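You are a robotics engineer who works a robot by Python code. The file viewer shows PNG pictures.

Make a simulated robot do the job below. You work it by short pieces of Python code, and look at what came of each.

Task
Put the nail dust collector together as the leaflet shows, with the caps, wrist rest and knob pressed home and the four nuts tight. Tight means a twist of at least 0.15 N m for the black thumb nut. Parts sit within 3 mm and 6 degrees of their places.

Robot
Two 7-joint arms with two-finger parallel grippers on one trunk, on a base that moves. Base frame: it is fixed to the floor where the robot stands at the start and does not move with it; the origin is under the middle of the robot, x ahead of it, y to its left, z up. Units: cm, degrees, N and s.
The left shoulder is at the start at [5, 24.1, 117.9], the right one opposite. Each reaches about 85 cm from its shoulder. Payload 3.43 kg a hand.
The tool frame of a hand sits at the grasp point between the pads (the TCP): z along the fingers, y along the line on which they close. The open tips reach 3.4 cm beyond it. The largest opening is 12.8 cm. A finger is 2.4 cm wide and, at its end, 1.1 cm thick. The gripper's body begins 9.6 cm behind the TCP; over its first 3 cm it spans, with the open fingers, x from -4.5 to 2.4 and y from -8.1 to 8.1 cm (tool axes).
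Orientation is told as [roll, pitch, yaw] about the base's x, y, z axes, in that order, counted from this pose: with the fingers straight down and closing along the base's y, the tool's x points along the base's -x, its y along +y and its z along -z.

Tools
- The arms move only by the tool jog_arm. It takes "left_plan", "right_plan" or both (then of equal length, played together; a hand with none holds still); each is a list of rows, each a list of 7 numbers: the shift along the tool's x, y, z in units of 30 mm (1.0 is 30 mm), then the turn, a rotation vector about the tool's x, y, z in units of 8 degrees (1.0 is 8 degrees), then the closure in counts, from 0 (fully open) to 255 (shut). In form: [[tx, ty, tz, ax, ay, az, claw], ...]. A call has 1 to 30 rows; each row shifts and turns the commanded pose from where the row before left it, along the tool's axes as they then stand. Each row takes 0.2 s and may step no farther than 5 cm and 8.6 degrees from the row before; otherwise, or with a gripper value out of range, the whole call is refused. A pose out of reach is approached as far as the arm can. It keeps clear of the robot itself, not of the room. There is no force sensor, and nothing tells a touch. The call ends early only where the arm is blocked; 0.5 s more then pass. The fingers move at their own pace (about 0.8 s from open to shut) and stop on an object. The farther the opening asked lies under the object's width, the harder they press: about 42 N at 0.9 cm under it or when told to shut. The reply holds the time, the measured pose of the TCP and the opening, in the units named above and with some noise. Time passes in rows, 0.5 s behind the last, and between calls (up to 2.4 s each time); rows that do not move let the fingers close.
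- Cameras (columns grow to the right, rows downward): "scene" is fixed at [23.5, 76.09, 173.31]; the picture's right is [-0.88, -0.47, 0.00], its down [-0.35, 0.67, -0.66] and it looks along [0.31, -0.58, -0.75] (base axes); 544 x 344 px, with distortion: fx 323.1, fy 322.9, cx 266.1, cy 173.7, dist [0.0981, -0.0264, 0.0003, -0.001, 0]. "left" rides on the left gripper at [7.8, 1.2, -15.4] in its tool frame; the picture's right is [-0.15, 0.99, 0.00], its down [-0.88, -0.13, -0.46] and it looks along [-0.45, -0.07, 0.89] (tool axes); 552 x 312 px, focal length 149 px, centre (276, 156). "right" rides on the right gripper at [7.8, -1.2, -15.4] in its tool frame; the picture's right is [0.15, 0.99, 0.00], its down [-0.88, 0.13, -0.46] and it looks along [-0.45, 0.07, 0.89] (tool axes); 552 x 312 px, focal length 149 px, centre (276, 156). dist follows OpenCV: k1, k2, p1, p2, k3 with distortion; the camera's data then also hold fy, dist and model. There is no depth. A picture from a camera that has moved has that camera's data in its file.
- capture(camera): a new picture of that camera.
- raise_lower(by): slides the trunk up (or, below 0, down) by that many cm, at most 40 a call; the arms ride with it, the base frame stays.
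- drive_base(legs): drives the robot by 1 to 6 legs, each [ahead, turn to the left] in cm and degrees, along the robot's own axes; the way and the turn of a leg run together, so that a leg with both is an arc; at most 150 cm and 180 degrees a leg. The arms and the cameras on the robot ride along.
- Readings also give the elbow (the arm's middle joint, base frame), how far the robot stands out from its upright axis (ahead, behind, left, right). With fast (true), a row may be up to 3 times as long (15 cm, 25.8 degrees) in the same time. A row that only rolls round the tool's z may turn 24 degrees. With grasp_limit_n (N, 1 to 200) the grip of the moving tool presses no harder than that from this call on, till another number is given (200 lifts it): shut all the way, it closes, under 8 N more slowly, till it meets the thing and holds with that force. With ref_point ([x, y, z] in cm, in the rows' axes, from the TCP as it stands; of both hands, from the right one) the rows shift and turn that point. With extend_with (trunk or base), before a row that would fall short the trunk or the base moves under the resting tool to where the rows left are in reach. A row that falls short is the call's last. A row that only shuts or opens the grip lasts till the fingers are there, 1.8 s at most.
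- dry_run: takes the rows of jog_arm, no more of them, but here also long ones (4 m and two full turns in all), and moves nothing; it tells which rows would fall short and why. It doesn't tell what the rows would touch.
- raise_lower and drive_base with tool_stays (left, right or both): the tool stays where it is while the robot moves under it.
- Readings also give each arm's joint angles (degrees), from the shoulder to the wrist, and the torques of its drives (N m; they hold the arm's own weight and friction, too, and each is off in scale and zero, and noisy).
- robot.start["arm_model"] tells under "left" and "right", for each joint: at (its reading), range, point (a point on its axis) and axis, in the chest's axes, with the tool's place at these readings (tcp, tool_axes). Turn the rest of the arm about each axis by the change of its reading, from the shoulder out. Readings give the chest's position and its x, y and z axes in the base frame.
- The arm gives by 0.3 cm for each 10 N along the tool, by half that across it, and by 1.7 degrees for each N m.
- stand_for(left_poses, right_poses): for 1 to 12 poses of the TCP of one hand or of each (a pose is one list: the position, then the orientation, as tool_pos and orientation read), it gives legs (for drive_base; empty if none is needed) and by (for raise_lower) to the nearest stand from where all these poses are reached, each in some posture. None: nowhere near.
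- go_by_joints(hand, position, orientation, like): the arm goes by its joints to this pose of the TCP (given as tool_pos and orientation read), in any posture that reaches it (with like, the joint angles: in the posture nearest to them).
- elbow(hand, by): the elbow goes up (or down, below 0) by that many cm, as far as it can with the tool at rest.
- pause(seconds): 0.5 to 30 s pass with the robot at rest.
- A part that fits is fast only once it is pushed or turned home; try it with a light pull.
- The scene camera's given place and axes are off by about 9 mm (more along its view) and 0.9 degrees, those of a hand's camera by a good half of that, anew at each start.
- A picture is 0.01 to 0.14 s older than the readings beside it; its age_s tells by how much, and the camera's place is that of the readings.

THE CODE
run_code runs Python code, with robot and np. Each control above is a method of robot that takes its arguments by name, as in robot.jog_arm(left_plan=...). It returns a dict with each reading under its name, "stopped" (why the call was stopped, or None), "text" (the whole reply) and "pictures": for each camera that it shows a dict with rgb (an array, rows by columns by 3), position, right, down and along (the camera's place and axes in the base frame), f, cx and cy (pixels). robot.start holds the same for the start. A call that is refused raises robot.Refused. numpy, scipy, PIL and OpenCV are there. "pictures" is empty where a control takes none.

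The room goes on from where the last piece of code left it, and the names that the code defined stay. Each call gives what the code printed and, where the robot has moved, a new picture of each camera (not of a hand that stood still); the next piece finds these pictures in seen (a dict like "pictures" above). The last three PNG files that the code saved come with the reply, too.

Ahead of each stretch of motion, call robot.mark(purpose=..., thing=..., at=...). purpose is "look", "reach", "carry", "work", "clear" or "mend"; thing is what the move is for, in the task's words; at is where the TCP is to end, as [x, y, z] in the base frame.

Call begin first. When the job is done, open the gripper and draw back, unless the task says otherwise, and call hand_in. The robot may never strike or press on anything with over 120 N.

Request:
begin()

```text
The code runs in /workdir/runs/start0.
clock: 0.0
left_tool_pos: [34.18, 14.55, 110.71]
left_orientation: [0.0, 0.0, 0.0]
left_finger_gap: 12.82
left_joint angles: [113.8, 41.4, -83.9, 117.9, 116.4, -100.3, 79.9]
left_joint torques: [10.45, -1.17, 5.01, -2.19, 0.02, 0.01, 0.04]
left_elbow: [27.26, 43.02, 127.97]
right_tool_pos: [28.91, -9.29, 117.85]
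right_orientation: [0.0, 0.0, 0.0]
right_finger_gap: 12.79
right_joint angles: [116.5, 29.0, -70.1, 113.6, -53.8, 108.0, -85.2]
right_joint torques: [9.75, 0.11, 5.0, -2.96, 0.0, 0.1, 0.1]
right_elbow: [29.68, -37.68, 130.92]
trunk travel left (down, up): [-35.0, 5.1]
robot x, y, heading: [0.21, -0.18, 0.1]
stands out: [38.8, 28.0, 49.2, 44.0]
chest position: [-0.02, 0.0, 117.84]
chest axes: [[1.0, 0.0, 0.0], [0.0, 1.0, 0.0], [0.0, 0.0, 1.0]]
at 0 s; pictures: scene, right, left
```

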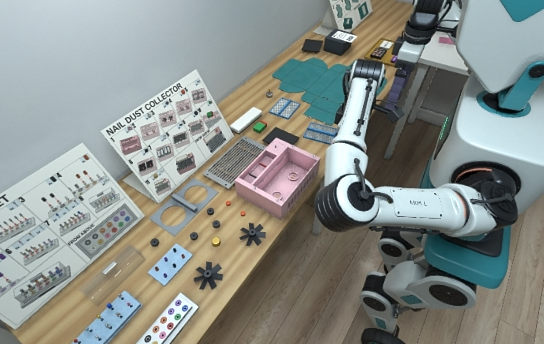

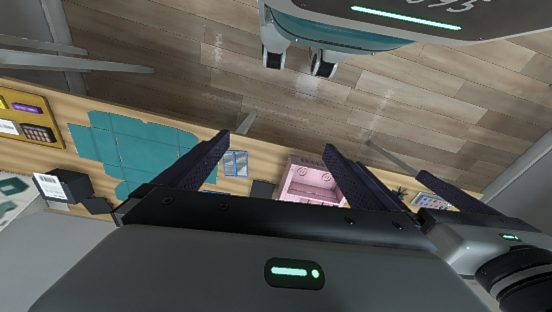

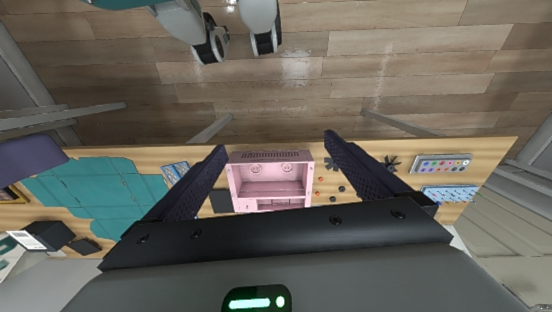

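```python
import os, cv2
from PIL import Image
print(os.getcwd(), os.listdir('.'))
st=robot.start
for k,v in st.items():
    if k not in('pictures',): print(k, v)
for c,p in st['pictures'].items():
    print(c,{k:v for k,v in p.items() if k!='rgb'})
def save(img,name,s=1,box=None):
    if box is not None:
        img=img[box[1]:box[3],box[0]:box[2]]
    if s!=1: img=cv2.resize(img,None,fx=s,fy=s,interpolation=cv2.INTER_CUBIC)
    Image.fromarray(np.ascontiguousarray(img).astype(np.uint8)).save(name)
S0=st['pictures']['scene']
save(S0['rgb'],'a.png',7,(90,60,250,215))
save(S0['rgb'],'b.png',6,(140,90,345,300))
```

```text
/workdir/runs/start0 ['now.json', '.link', '.new', '.mark', '.shown', 'printed.txt', 'pics']
stopped None
text clock: 0.0
left_tool_pos: [34.18, 14.55, 110.71]
left_orientation: [0.0, 0.0, 0.0]
left_finger_gap: 12.82
left_joint angles: [113.8, 41.4, -83.9, 117.9, 116.4, -100.3, 79.9]
left_joint torques: [10.45, -1.17, 5.01, -2.19, 0.02, 0.01, 0.04]
left_elbow: [27.26, 43.02, 127.97]
right_tool_pos: [28.91, -9.29, 117.85]
right_orientation: [0.0, 0.0, 0.0]
right_finger_gap: 12.79
right_joint angles: [116.5, 29.0, -70.1, 113.6, -53.8, 108.0, -85.2]
right_joint torques: [9.75, 0.11, 5.0, -2.96, 0.0, 0.1, 0.1]
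right_elbow: [29.68, -37.68, 130.92]
trunk travel left (down, up): [-35.0, 5.1]
robot x, y, heading: [0.21, -0.18, 0.1]
stands out: [38.8, 28.0, 49.2, 44.0]
chest position: [-0.02, 0.0, 117.84]
chest axes: [[1.0, 0.0, 0.0], [0.0, 1.0, 0.0], [0.0, 0.0, 1.0]]
clock 0.0
left_tool_pos [34.18, 14.55, 110.71]
left_orientation [0.0, 0.0, 0.0]
left_finger_gap 12.82
left_joint angles [113.8, 41.4, -83.9, 117.9, 116.4, -100.3, 79.9]
left_joint torques [10.45, -1.17, 5.01, -2.19, 0.02, 0.01, 0.04]
left_elbow [27.26, 43.02, 127.97]
right_tool_pos [28.91, -9.29, 117.85]
right_orientation [0.0, 0.0, 0.0]
right_finger_gap 12.79
right_joint angles [116.5, 29.0, -70.1, 113.6, -53.8, 108.0, -85.2]
right_joint torques [9.75, 0.11, 5.0, -2.96, 0.0, 0.1, 0.1]
right_elbow [29.68, -37.68, 130.92]
trunk travel left (down, up) [-35.0, 5.1]
robot x, y, heading [0.21, -0.18, 0.1]
stands out [38.8, 28.0, 49.2, 44.0]
chest position [-0.02, 0.0, 117.84]
chest axes [[1.0, 0.0, 0.0], [0.0, 1.0, 0.0], [0.0, 0.0, 1.0]]
arm_model {'left': {'at': [113.82, 41.42, -83.95, 117.9, 116.39, -100.27, 79.87], 'range': [[-66.0, 170.0], [-23.0, 147.0], [-147.0, 147.0], [2.0, 144.0], [-164.0, 164.0], [-115.0, 115.0], [-172.0, 172.0]], 'point': [[5.0, 17.68, 0.0], [5.0, 24.12, 0.0], [11.38, 30.27, 2.82], [27.38, 43.13, 10.11], [30.78, 34.31, 12.7], [34.32, 14.55, 16.34], [34.32, 14.55, 10.84]], 'axis': [[0.0, -1.0, 0.0], [-0.4039, 0.0, 0.9148], [-0.686, -0.6616, -0.3029], [0.4655, -0.0791, -0.8815], [-0.1733, 0.9686, -0.1784], [-0.9844, -0.1761, 0.0001], [0.0001, 0.0002, 1.0]], 'slides': [False, False, False, False, False, False, False], 'tcp': [34.32, 14.54, -7.26], 'tool_axes': [[-1.0, -0.0002, 0.0001], [-0.0002, 1.0, -0.0002], [-0.0001, -0.0002, -1.0]]}, 'right': {'at': [116.5, 28.98, -70.07, 113.59, -53.83, 108.02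, -85.22], 'range': [[-66.0, 170.0], [-23.0, 147.0], [-147.0, 147.0], [2.0, 144.0], [-164.0, 164.0], [-115.0, 115.0], [-172.0, 172.0]], 'point': [[5.0, -17.67, 0.0], [5.0, -24.11, 0.0], [12.28, -28.62, 3.63], [29.78, -37.49, 13.12], [30.66, -28.62, 17.21], [29.04, -9.29, 23.53], [29.04, -9.29, 18.03]], 'axis': [[0.0, -1.0, 0.0], [0.4463, 0.0, -0.8949], [0.7829, -0.4845, 0.3904], [-0.5673, -0.2982, 0.7676], [-0.0792, 0.9476, 0.3096], [-0.9965, -0.0833, 0.0], [-0.0001, 0.0002, -1.0]], 'slides': [False, False, False, False, False, False, False], 'tcp': [29.04, -9.29, -0.07], 'tool_axes': [[-1.0, 0.0, 0.0001], [0.0, 1.0, 0.0002], [-0.0001, 0.0002, -1.0]]}}
scene {'position': array([ 23.5 ,  76.09, 173.31]), 'right': array([-0.8829, -0.4696,  0.    ]), 'down': array([-0.3537,  0.665 , -0.6578]), 'along': array([ 0.3089, -0.5807, -0.7532]), 'f': 323.1, 'cx': 266.1, 'cy': 173.7, 'fy': 322.9, 'dist': array([ 0.0981, -0.0264,  0.0003, -0.001 ,  0.    ]), 'model': 'radial', 'age_s': 0.107}
right {'position': array([ 21.27, -10.44, 133.28]), 'right': array([-0.1447,  0.9895,  0.0011]), 'down': array([0.8807, 0.1282, 0.4561]), 'along': array([ 0.4511,  0.067 , -0.8899]), 'f': 148.8, 'cx': 276.0, 'cy': 156.0, 'age_s': 0.103}
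left {'position': array([ 26.51,  15.73, 126.02]), 'right': array([1.473e-01, 9.891e-01, 9.000e-04]), 'down': array([ 0.8807, -0.1315,  0.455 ]), 'along': array([ 0.4502, -0.0662, -0.8905]), 'f': 148.8, 'cx': 276.0, 'cy': 156.0, 'age_s': 0.091}
at 0 s; pictures: a.png, b.png
```

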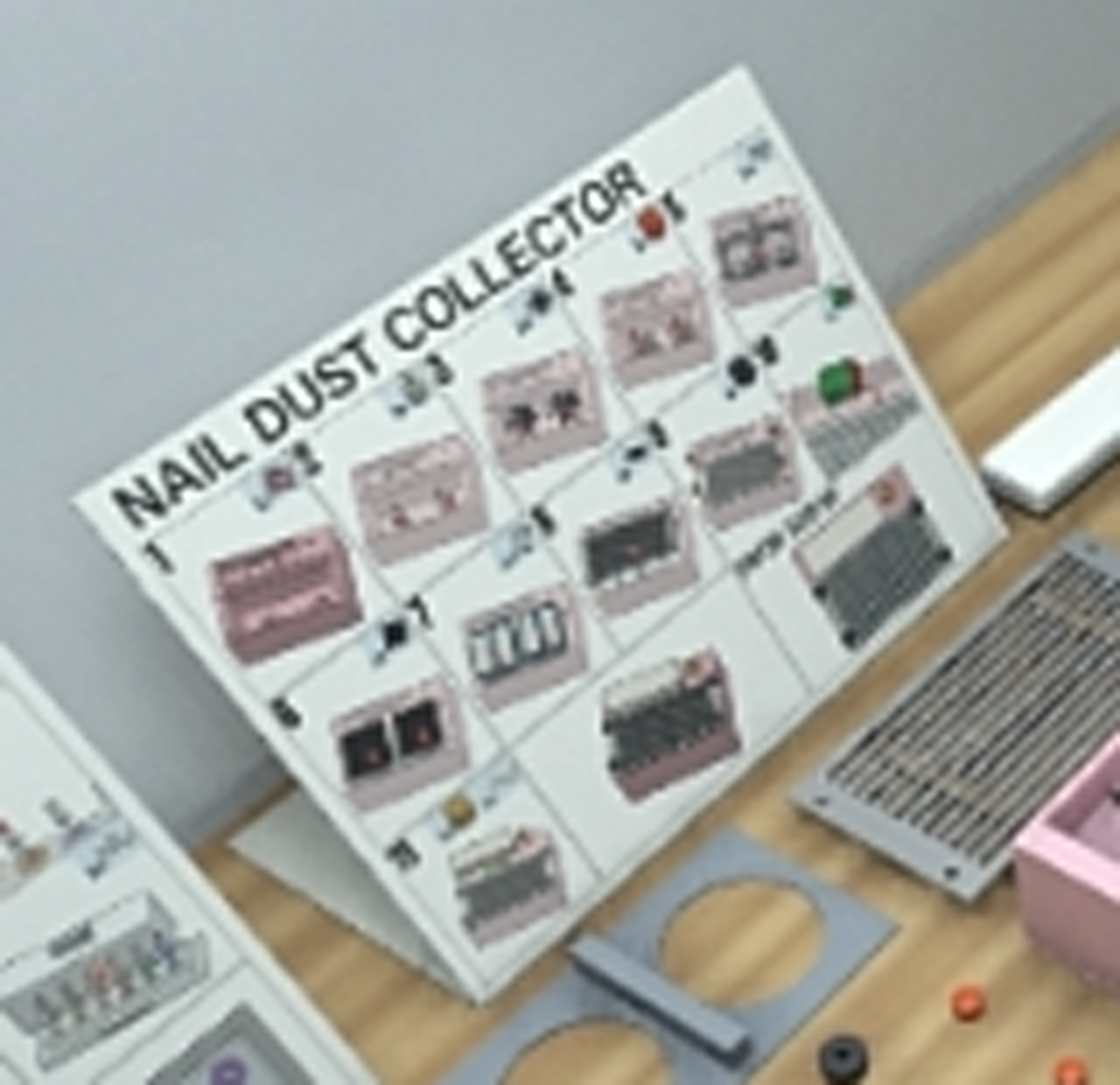

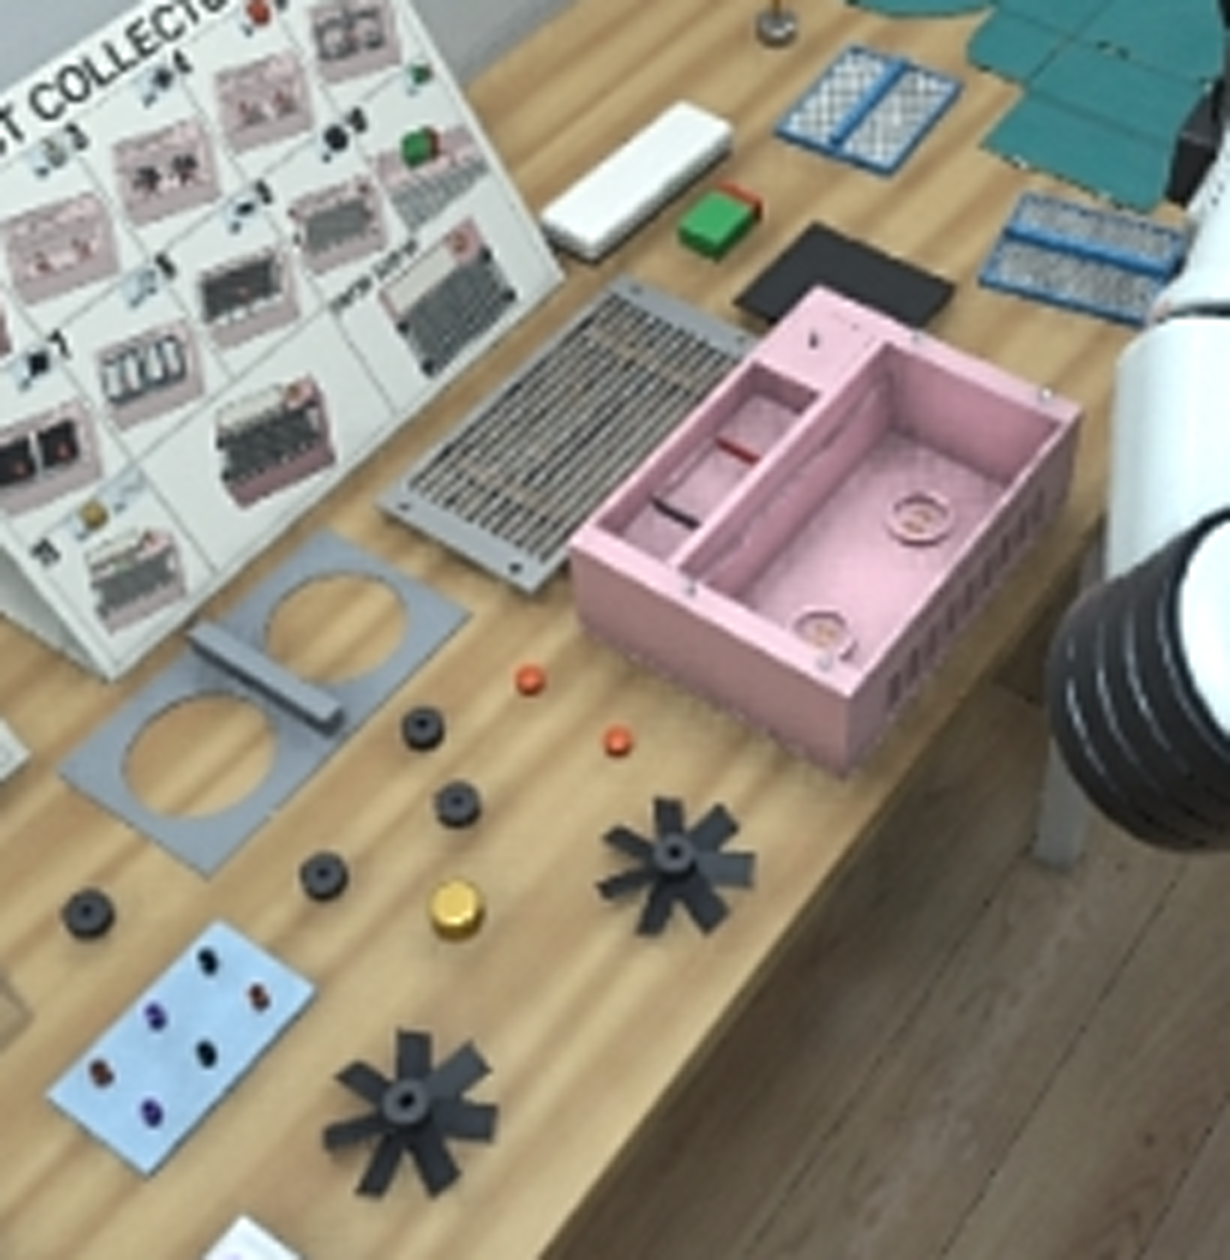

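```python
import time, json
print(open('now.json').read()[:600]); print(os.listdir('pics'))
def cap(c,n=1):
    ims=[];P=None
    for i in range(n):
        r=robot.capture(camera=c); P=r['pictures'][c]; ims.append(P['rgb'].astype(np.float32))
    P=dict(P); P['rgb']=np.clip(np.mean(ims,0)+0.5,0,255).astype(np.uint8); P['rgbf']=np.mean(ims,0)
    return P
t=time.time()
S0=cap('scene',12); print(time.time()-t)
L0=cap('left',6); R0=cap('right',6)
r=robot.capture(camera='scene'); print(r['text'])
save(S0['rgb'],'a.png',3)
save(L0['rgb'],'b.png',6,(150,130,430,230))
save(R0['rgb'],'c.png',6,(200,120,440,230))
```

```text
{"scene": "pics/001_scene", "right": "pics/001_right", "left": "pics/001_left"}
['001_scene.png', '001_right.png', '000_scene.png', '000_left.json', '001_right.json', '000_left.png', '000_scene.json', '000_right.png', '001_left.png', '001_left.json', '001_scene.json', '000_right.json']
5.968131065368652
taken
at 0 s; pictures: a.png, b.png, c.png
```

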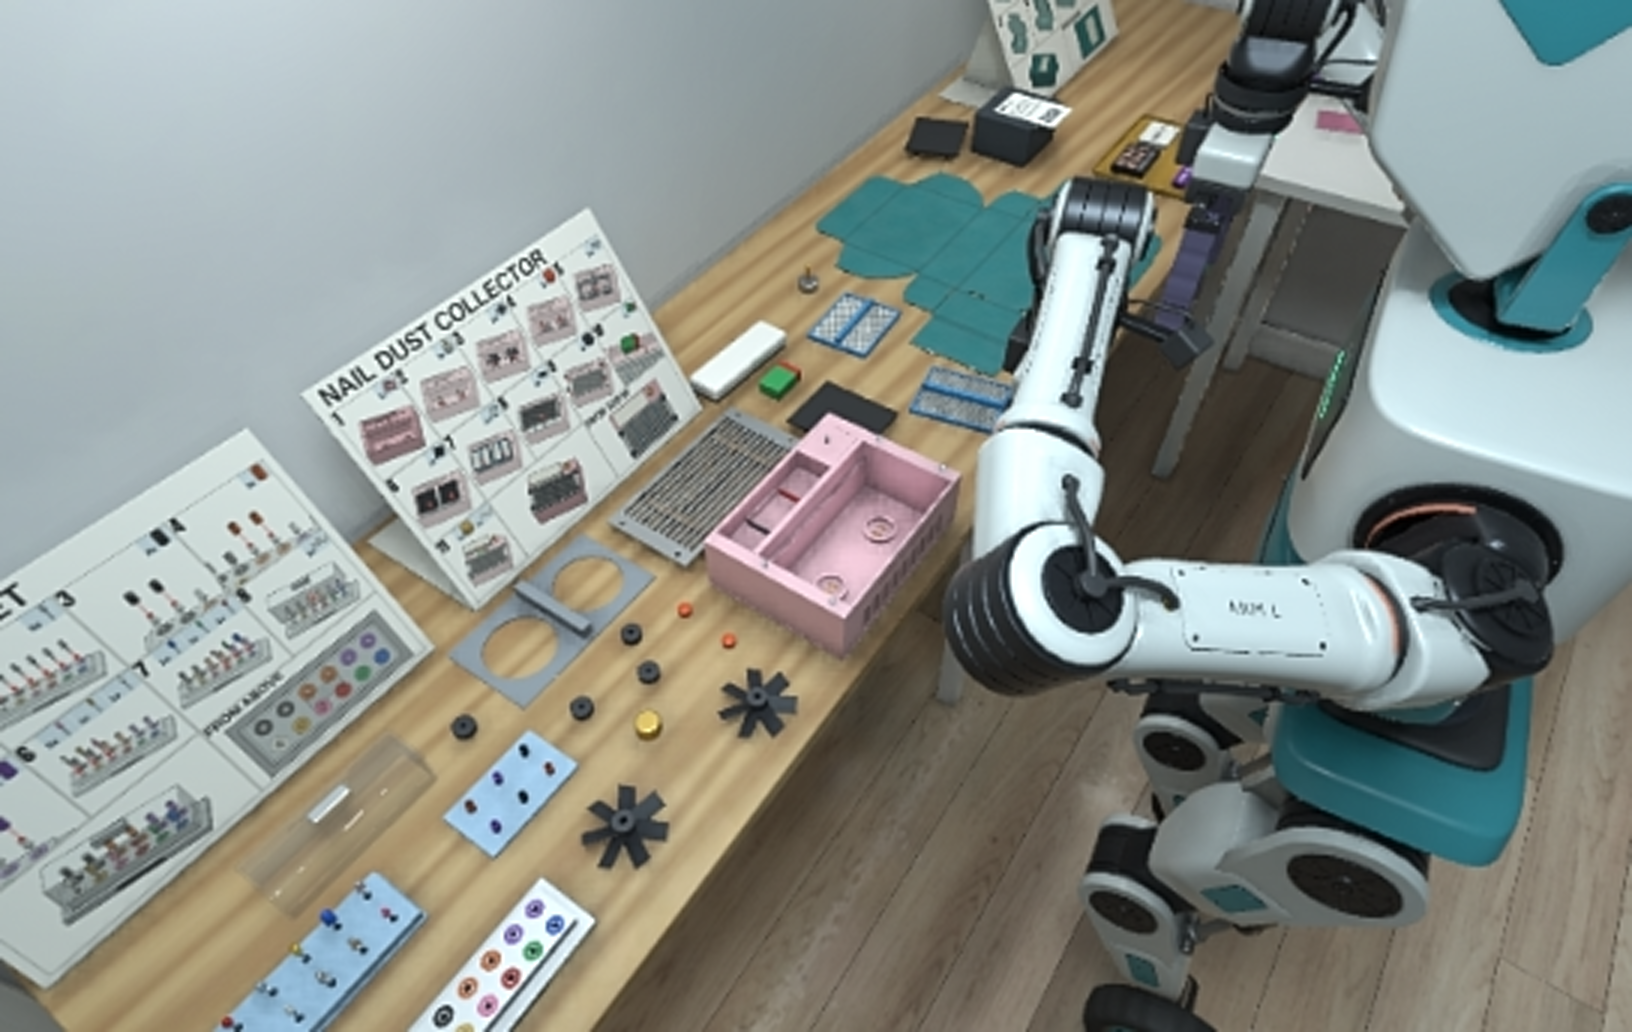

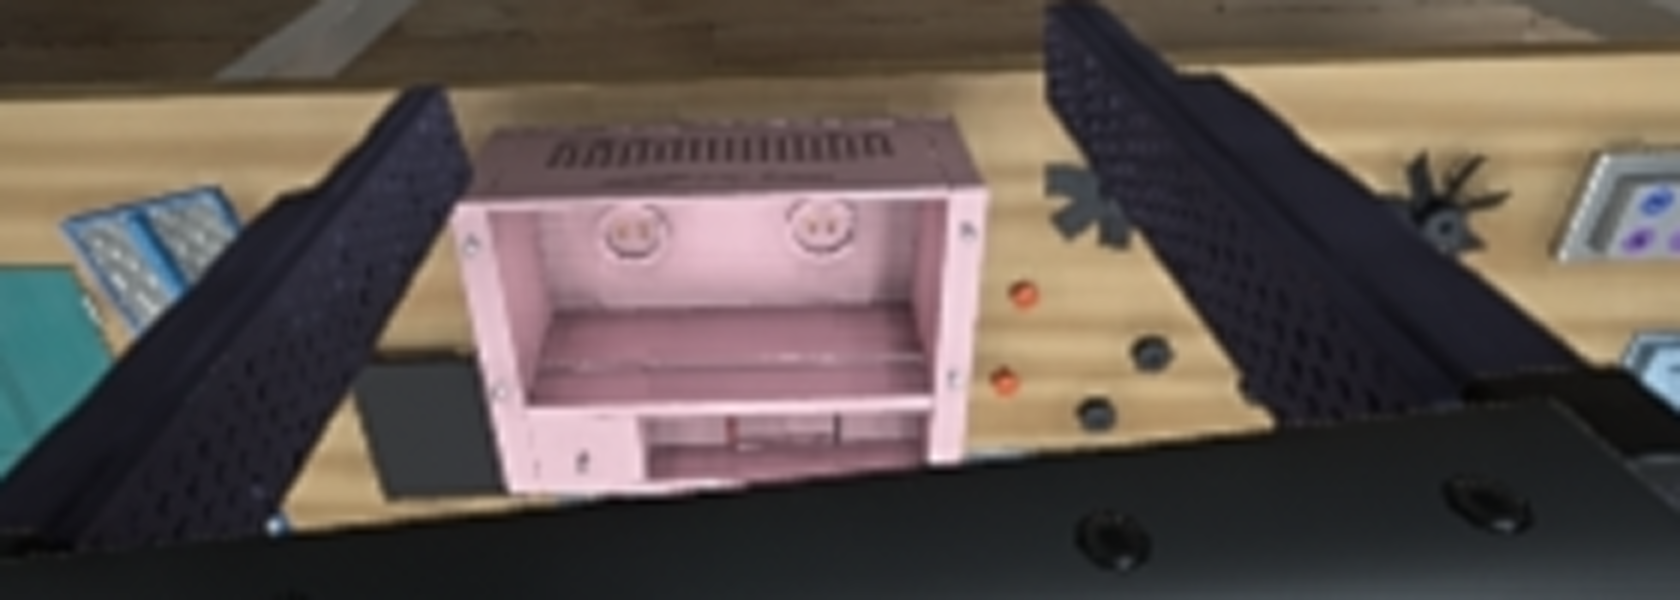

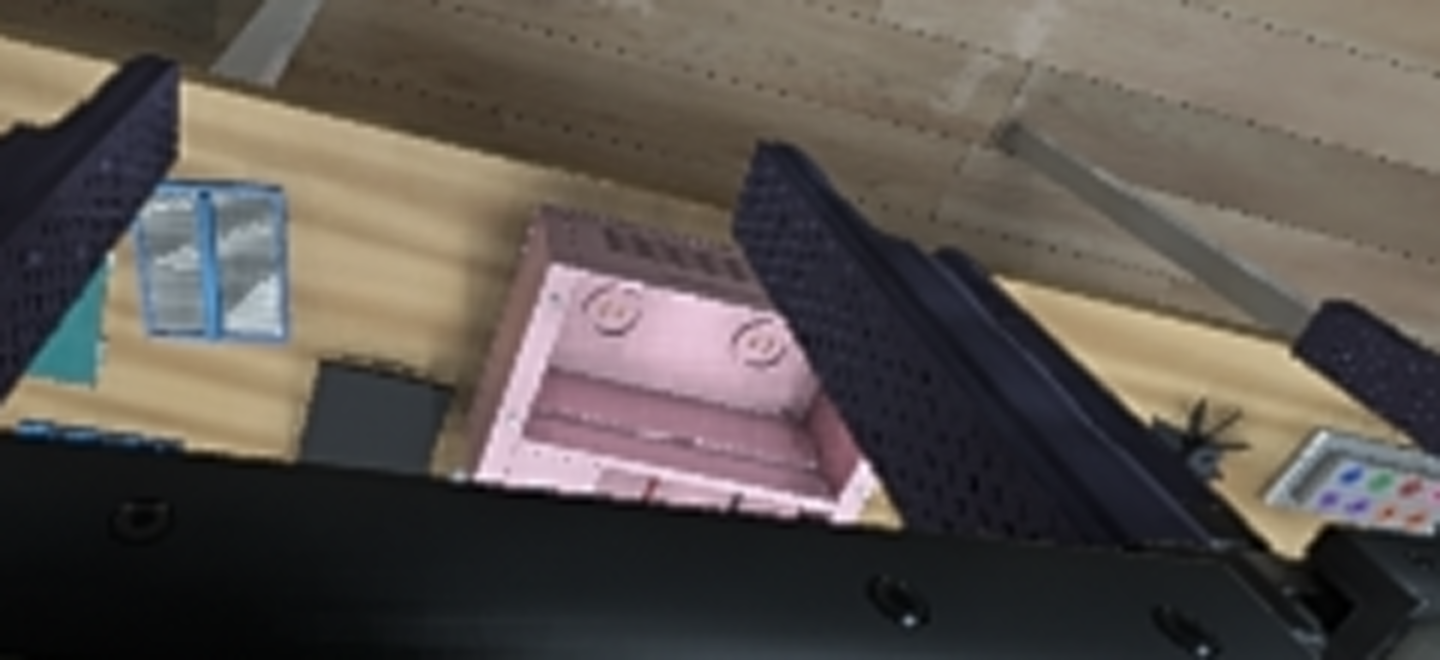

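```python
from scipy.spatial.transform import Rotation as Rot
from scipy.optimize import least_squares
np.set_printoptions(precision=2,suppress=True,linewidth=160)
def camR(P):
    R=np.array([P['right'],P['down'],P['along']],float)
    u,s,vt=np.linalg.svd(R); return u@vt
def K(P): return np.array([[P['f'],0,P['cx']],[0,P.get('fy',P['f']),P['cy']],[0,0,1.]])
def ray(P,uv):
    uv=np.array(uv,float).reshape(1,1,2)
    d=np.array(P['dist'],float) if 'dist' in P and P['dist'] is not None else np.zeros(5)
    n=cv2.undistortPoints(uv,K(P),d).reshape(2)
    v=camR(P).T@np.array([n[0],n[1],1.]); return v/np.linalg.norm(v)
def proj(P,X):
    X=np.array(X,float).reshape(-1,3)
    Xc=(X-np.array(P['position']))@camR(P).T
    x=Xc[:,0]/Xc[:,2]; y=Xc[:,1]/Xc[:,2]
    if 'dist' in P and P['dist'] is not None:
        k1,k2,p1,p2,k3=P['dist']; r2=x*x+y*y; f=1+k1*r2+k2*r2*r2+k3*r2**3
        x,y=x*f+2*p1*x*y+p2*(r2+2*x*x), y*f+p1*(r2+2*y*y)+2*p2*x*y
    o=np.stack([P['f']*x+P['cx'],P.get('fy',P['f'])*y+P['cy']],1)
    return o if len(o)>1 else o[0]
def onz(P,uv,z):
    d=ray(P,uv); o=np.array(P['position']); return o+d*(z-o[2])/d[2]
def tri(obs):
    A=np.zeros((3,3));b=np.zeros(3)
    for P,uv in obs:
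        d=ray(P,uv);M=np.eye(3)-np.outer(d,d);A+=M;b+=M@np.array(P['position'])
    X=np.linalg.solve(A,b)
    return X,[np.round(proj(P,X)-np.array(uv),1) for P,uv in obs]
def un(u,v,s,box): # enlarged px -> original px
    return ((u+0.5)/s-0.5+box[0],(v+0.5)/s-0.5+box[1])
sb=lambda u,v:un(u,v,6,(140,90)); lb=lambda u,v:un(u,v,6,(150,130)); rb=lambda u,v:un(u,v,6,(200,120))
pts={'cap1':[(S0,sb(529,680)),(L0,lb(1005,381))],'cap2':[(S0,sb(618,741)),(L0,lb(1024,294))],
'nut1':[(S0,sb(422,727)),(L0,lb(1097,413))],'nut2':[(S0,sb(457,803)),(L0,lb(1151,353))],
'studFR':[(S0,sb(1046,395)),(L0,lb(471,243)),(R0,rb(556,298))],'studBR':[(S0,sb(917,340)),(L0,lb(500,391)),(R0,rb(511,415))],
'studFL':[(S0,sb(823,662)),(L0,lb(968,231))],'studBL':[(S0,sb(691,589)),(L0,lb(954,378))],
'mR':[(S0,sb(921,520)),(L0,lb(633,232)),(R0,rb(611,309))],'mL':[(S0,sb(825,637)),(L0,lb(822,226)),(R0,rb(759,345))],
'shaft':[(S0,sb(813,341)),(L0,lb(583,462))],'fan2':[(S0,sb(406,1099)),(L0,lb(1443,230)),(R0,rb(1204,461))],
'blackcorner':[(S0,sb(956,290)),(L0,lb(355,362)),(R0,rb(320,364))],
'cFL':[(S0,sb(851,696)),(L0,lb(986,188))],'cFR':[(S0,sb(1082,413)),(R0,rb(553,262))],}
for k,o in pts.items(): print(k,*tri(o))
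```

```text
cap1 [65.24 25.1  83.95] [array([0.3, 0.6]), array([-0.1,  0.6])]
cap2 [58.7  26.32 84.11] [array([0.2, 0.3]), array([-0.1,  0.4])]
nut1 [68.62 30.64 84.07] [array([0.4, 0.7]), array([-0.2,  0.7])]
nut2 [64.25 33.75 84.03] [array([0.3, 0.5]), array([-0.1,  0.5])]
studFR [46.04 -1.05 92.2 ] [array([-1. ,  1.3]), array([-3.2,  0.9]), array([ 1.2, -0.1])]
studBR [54.67 -2.09 91.94] [array([-0.7,  1.1]), array([-2.4,  0.4]), array([0.8, 0.3])]
studFL [48.55 21.81 92.44] [array([0.2, 0.4]), array([-0.1,  0.5])]
studBL [56.95 20.78 92.34] [array([0.2, 0.5]), array([-0.1,  0.6])]
mR [50.98  4.43 84.4 ] [array([-1.1,  0.5]), array([-2.3,  0.2]), array([ 1.2, -0.2])]
mL [52.22 14.82 84.33] [array([-1.1,  0.1]), array([-1.9,  0.3]), array([ 1.3, -0.6])]
shaft [59.37  1.69 92.94] [array([0.2, 1.1]), array([-0.7,  1.3])]
fan2 [57.23 48.62 84.66] [array([-0.5, -0.4]), array([-0.5,  0.1]), array([ 0.5, -0.4])]
blackcorner [ 57.13 -13.79  85.3 ] [array([-1.4,  1.2]), array([-3.5,  1.3]), array([ 1.4, -0.7])]
cFL [46.54 22.76 92.12] [array([0., 0.]), array([-0.,  0.])]
cFR [43.89 -1.91 91.84] [array([-0.4, -0.5]), array([ 0.2, -0.6])]
at 0 s; pictures: none, as the robot has not moved
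```

```python
def ortho(P,z,xr,yr,s=12,name=None,grid=5):
    # picture up = +x, left = +y
    xs=np.arange(xr[1],xr[0],-1/s); ys=np.arange(yr[1],yr[0],-1/s)
    Y,X=np.meshgrid(ys,xs)
    uv=proj(P,np.stack([X.ravel(),Y.ravel(),np.full(X.size,z)],1)).reshape(X.shape+(2,)).astype(np.float32)
    im=cv2.remap(P['rgb'],uv[...,0],uv[...,1],cv2.INTER_CUBIC)
    if grid:
        for x in np.arange(np.ceil(xr[0]/grid)*grid,xr[1],grid):
            r=int(round((xr[1]-x)*s)); ov=im.copy(); cv2.line(ov,(0,r),(im.shape[1],r),(255,255,0),1); im=cv2.addWeighted(ov,.3,im,.7,0); cv2.putText(im,'%g'%x,(2,r-2),0,.45,(255,0,0),1)
        for y in np.arange(np.ceil(yr[0]/grid)*grid,yr[1],grid):
            c=int(round((yr[1]-y)*s)); ov=im.copy(); cv2.line(ov,(c,0),(c,im.shape[0]),(255,255,0),1); im=cv2.addWeighted(ov,.3,im,.7,0); cv2.putText(im,'%g'%y,(c+2,12),0,.45,(255,0,0),1)
    if name: save(im,name)
    return im
ortho(S0,83,(35,100),(-45,65),13,'a.png')
ab=lambda u,v:un(u,v,7,(90,60))
cor=[ab(72,495),ab(742,65),ab(1010,535),ab(480,1003)]
print(onz(S0,cor[2],83),onz(S0,cor[3],83))
und=lambda uv: cv2.undistortPoints(np.array(uv,float).reshape(-1,1,2),K(S0),S0['dist'],P=K(S0)).reshape(-1,2)
U=cv2.undistort(S0['rgb'],K(S0),S0['dist'])
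H=cv2.getPerspectiveTransform(np.float32(und(cor)),np.float32([[0,0],[1400,0],[1400,1000],[0,1000]]))
save(cv2.warpPerspective(U,H,(1400,1000),flags=cv2.INTER_LANCZOS4),'b.png')
```

```text
[81.96 -5.53 83.  ] [86.77 35.33 83.  ]
at 0 s; pictures: a.png, b.png
```

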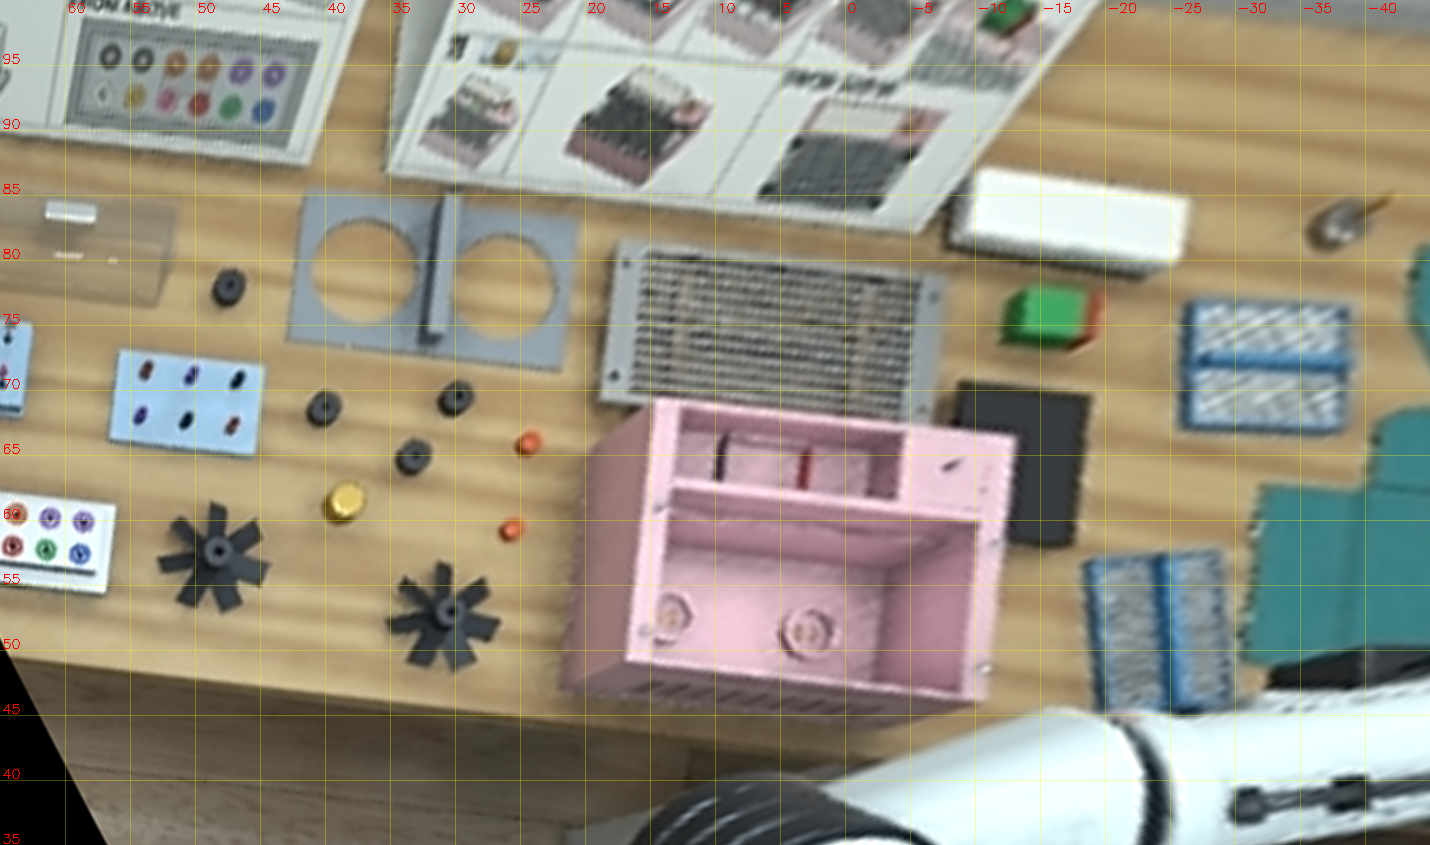

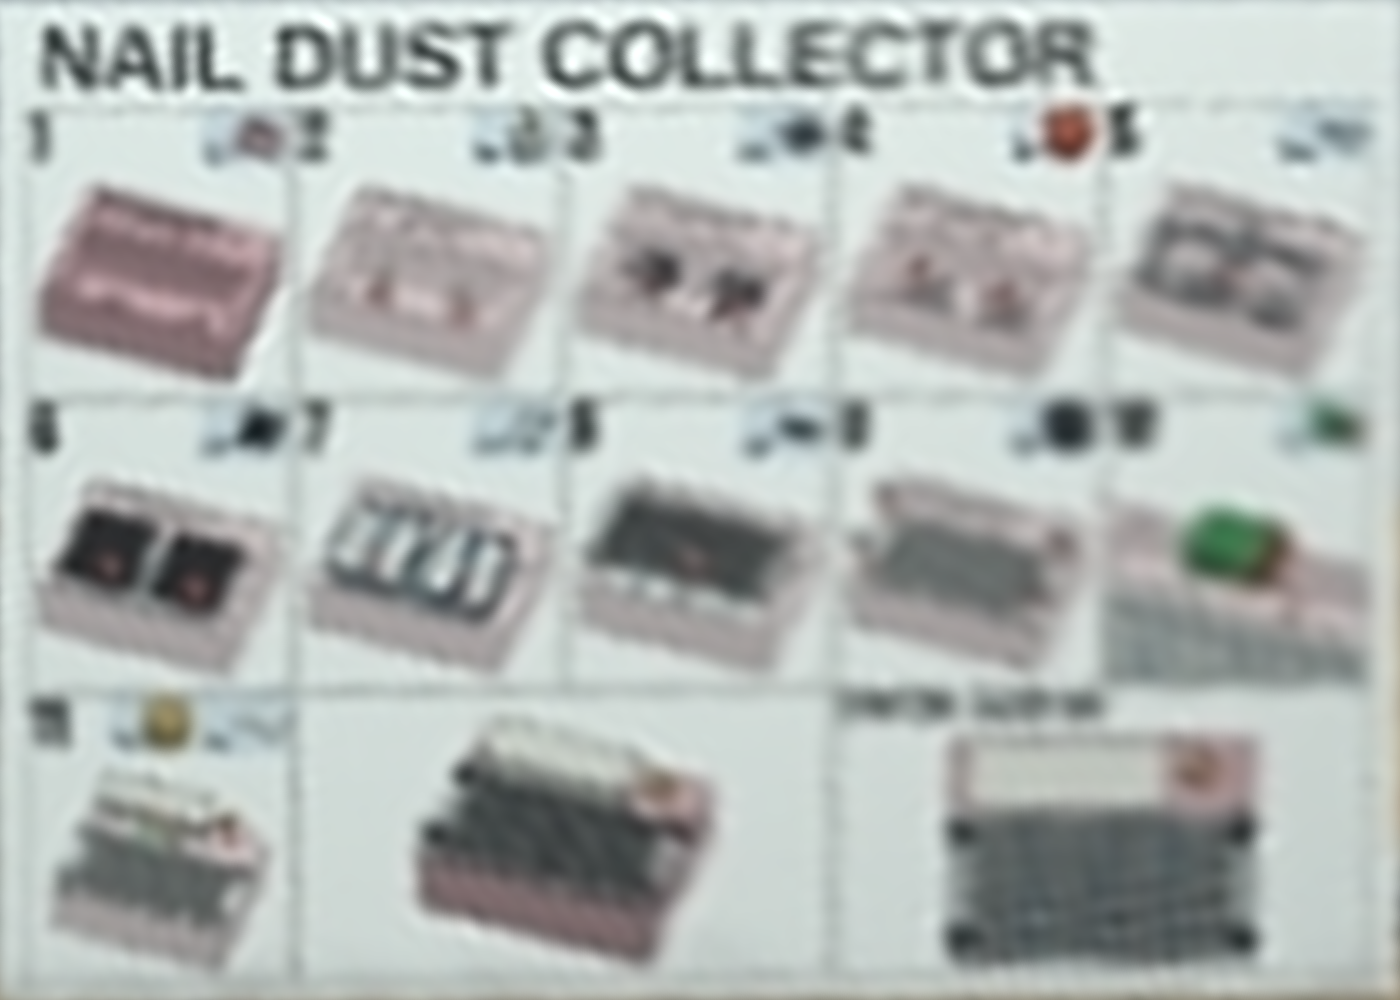

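```python
save(S0['rgb'],'a.png',8,(225,10,410,160))
save(R0['rgb'],'b.png',5,(0,60,300,240))
save(L0['rgb'],'c.png',3)
```

```text
at 0 s; pictures: a.png, b.png, c.png
```

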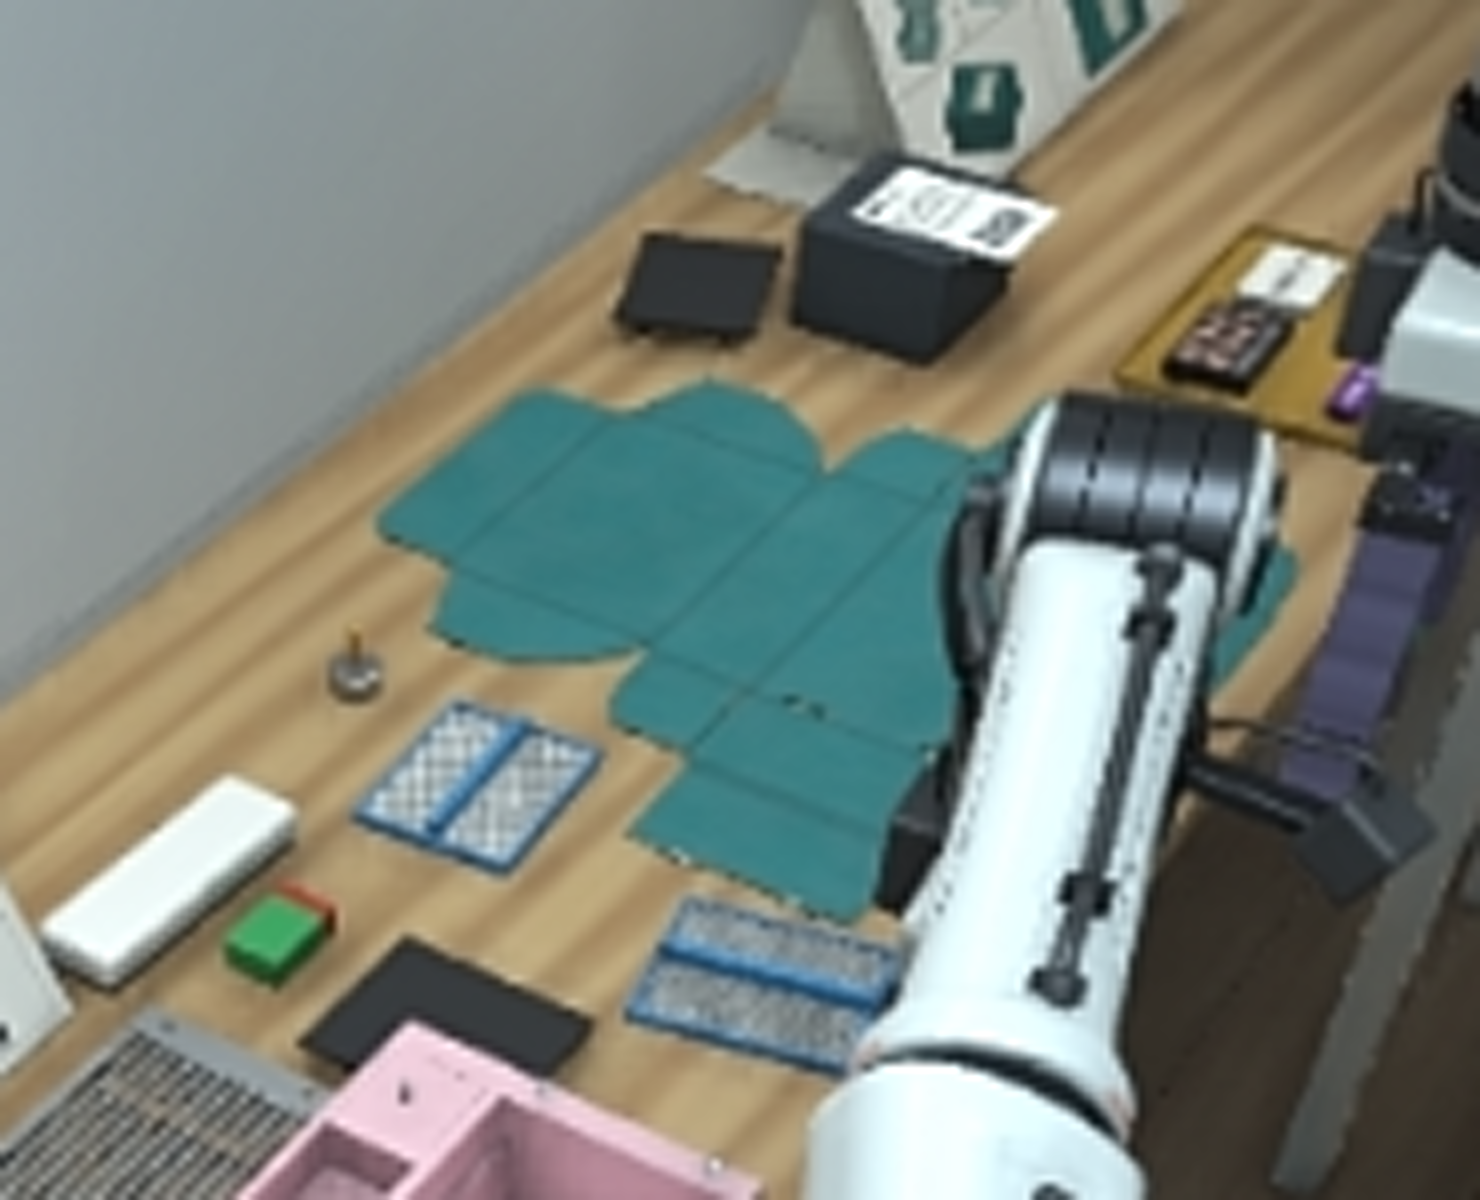

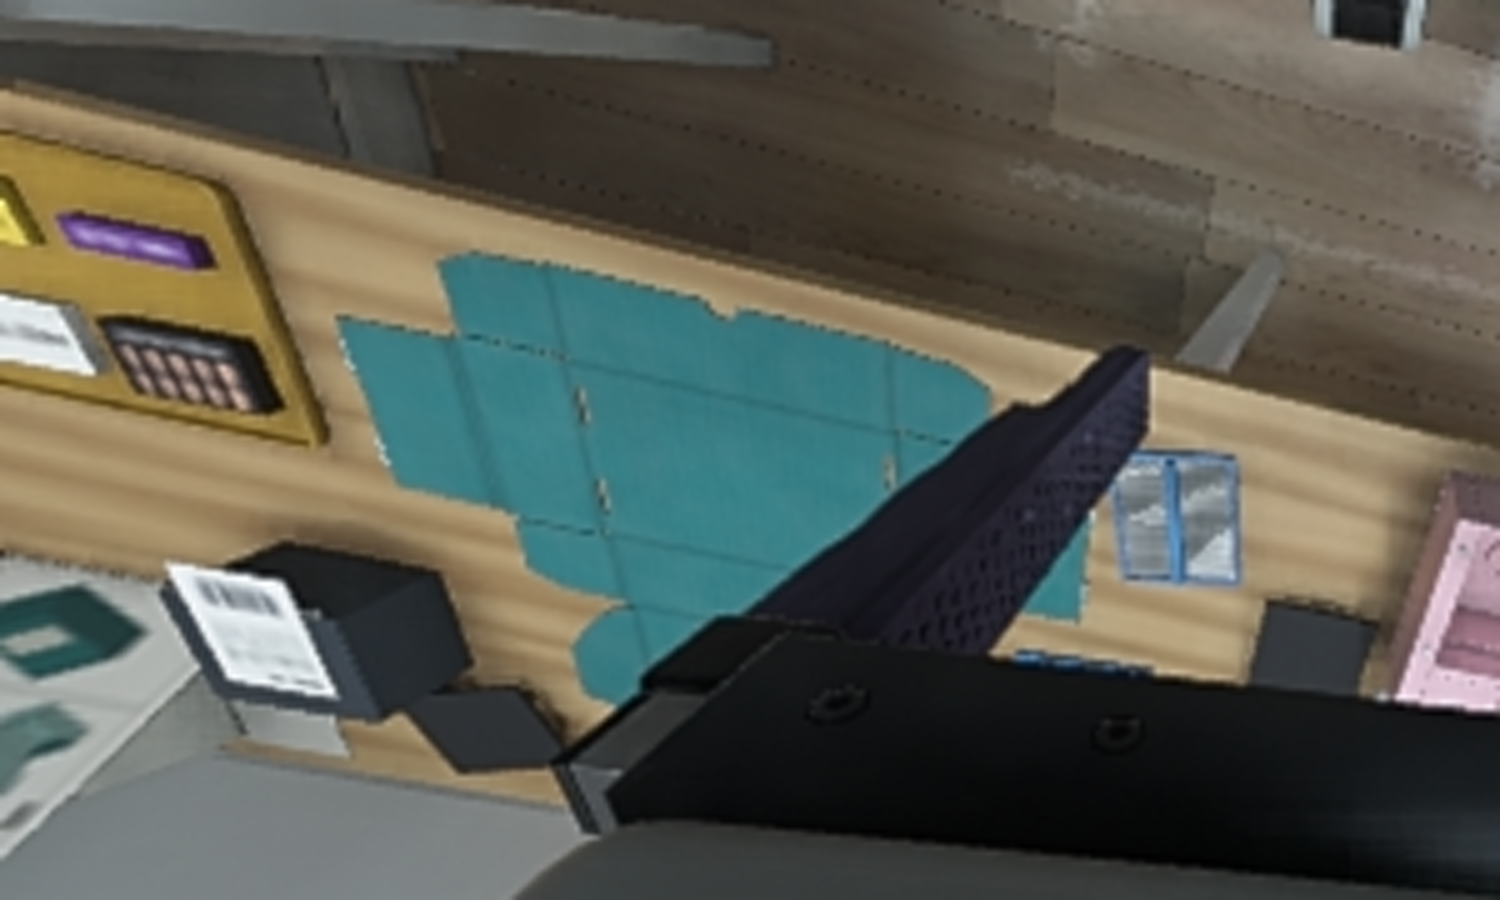

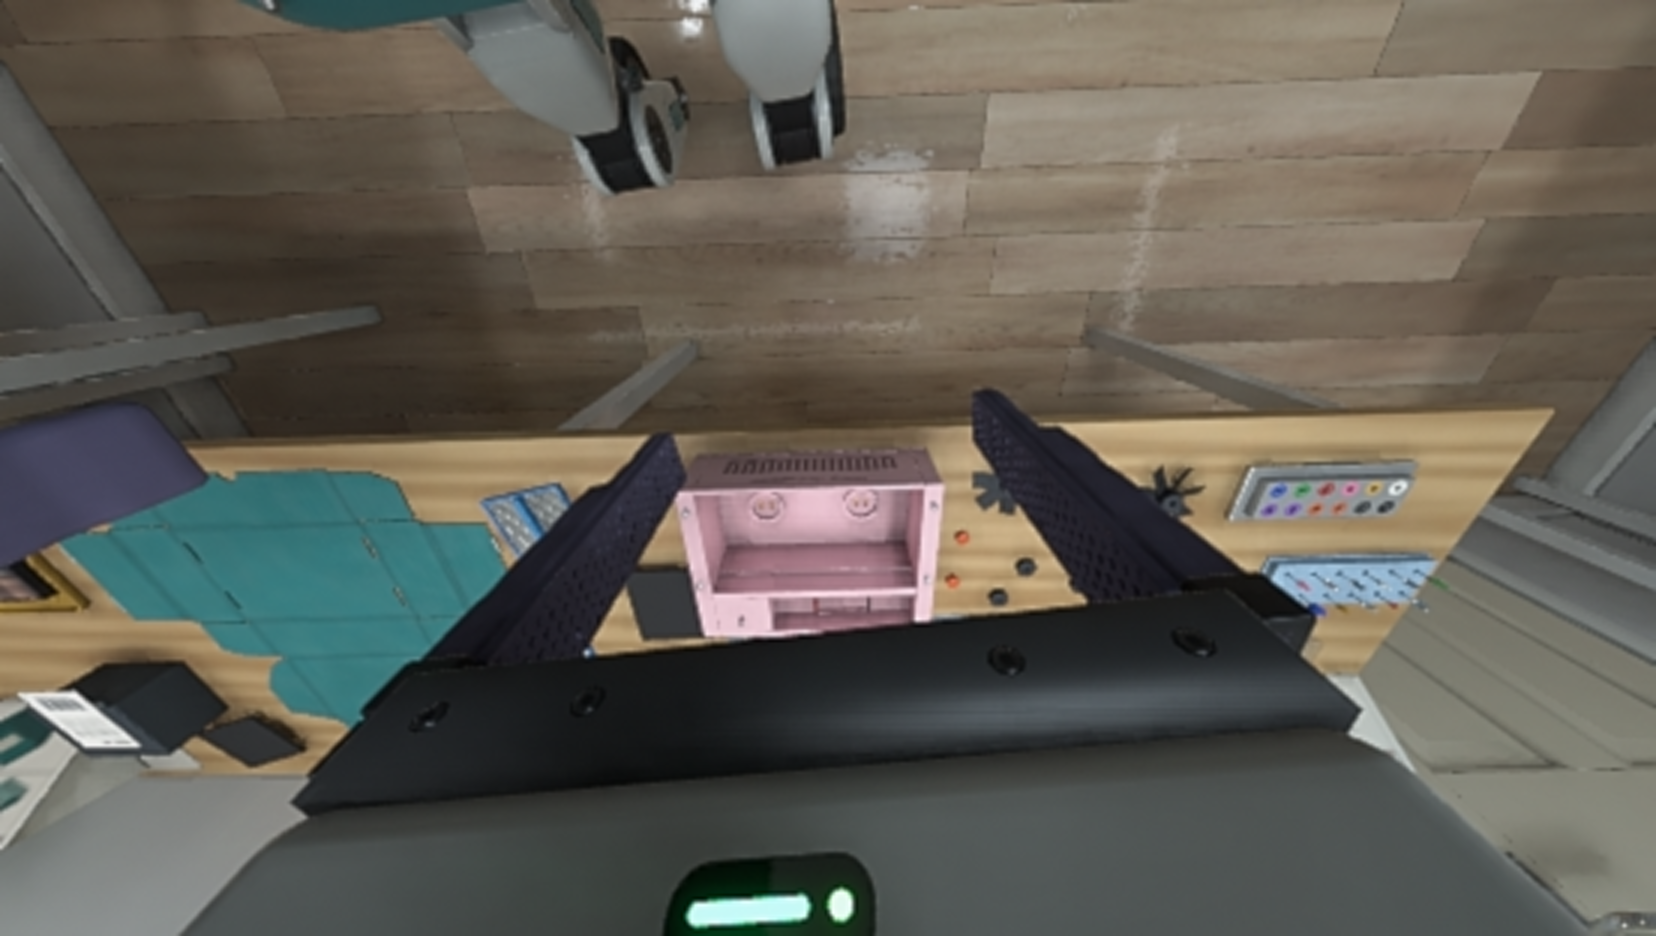

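```python
a=ortho(S0,83,(30,105),(-150,110),6,grid=10); b=ortho(L0,83,(30,105),(-150,110),6,grid=10); c=ortho(R0,83,(30,105),(-150,110),6,grid=10)
save(np.vstack([a,b,c]),'a.png')
print(onz(L0,lb(277,524),83))
save(S0['rgb'],'b.png',10,(290,0,440,80))
```

```text
[ 71.16 -24.17  83.  ]
at 0 s; pictures: a.png, b.png
```

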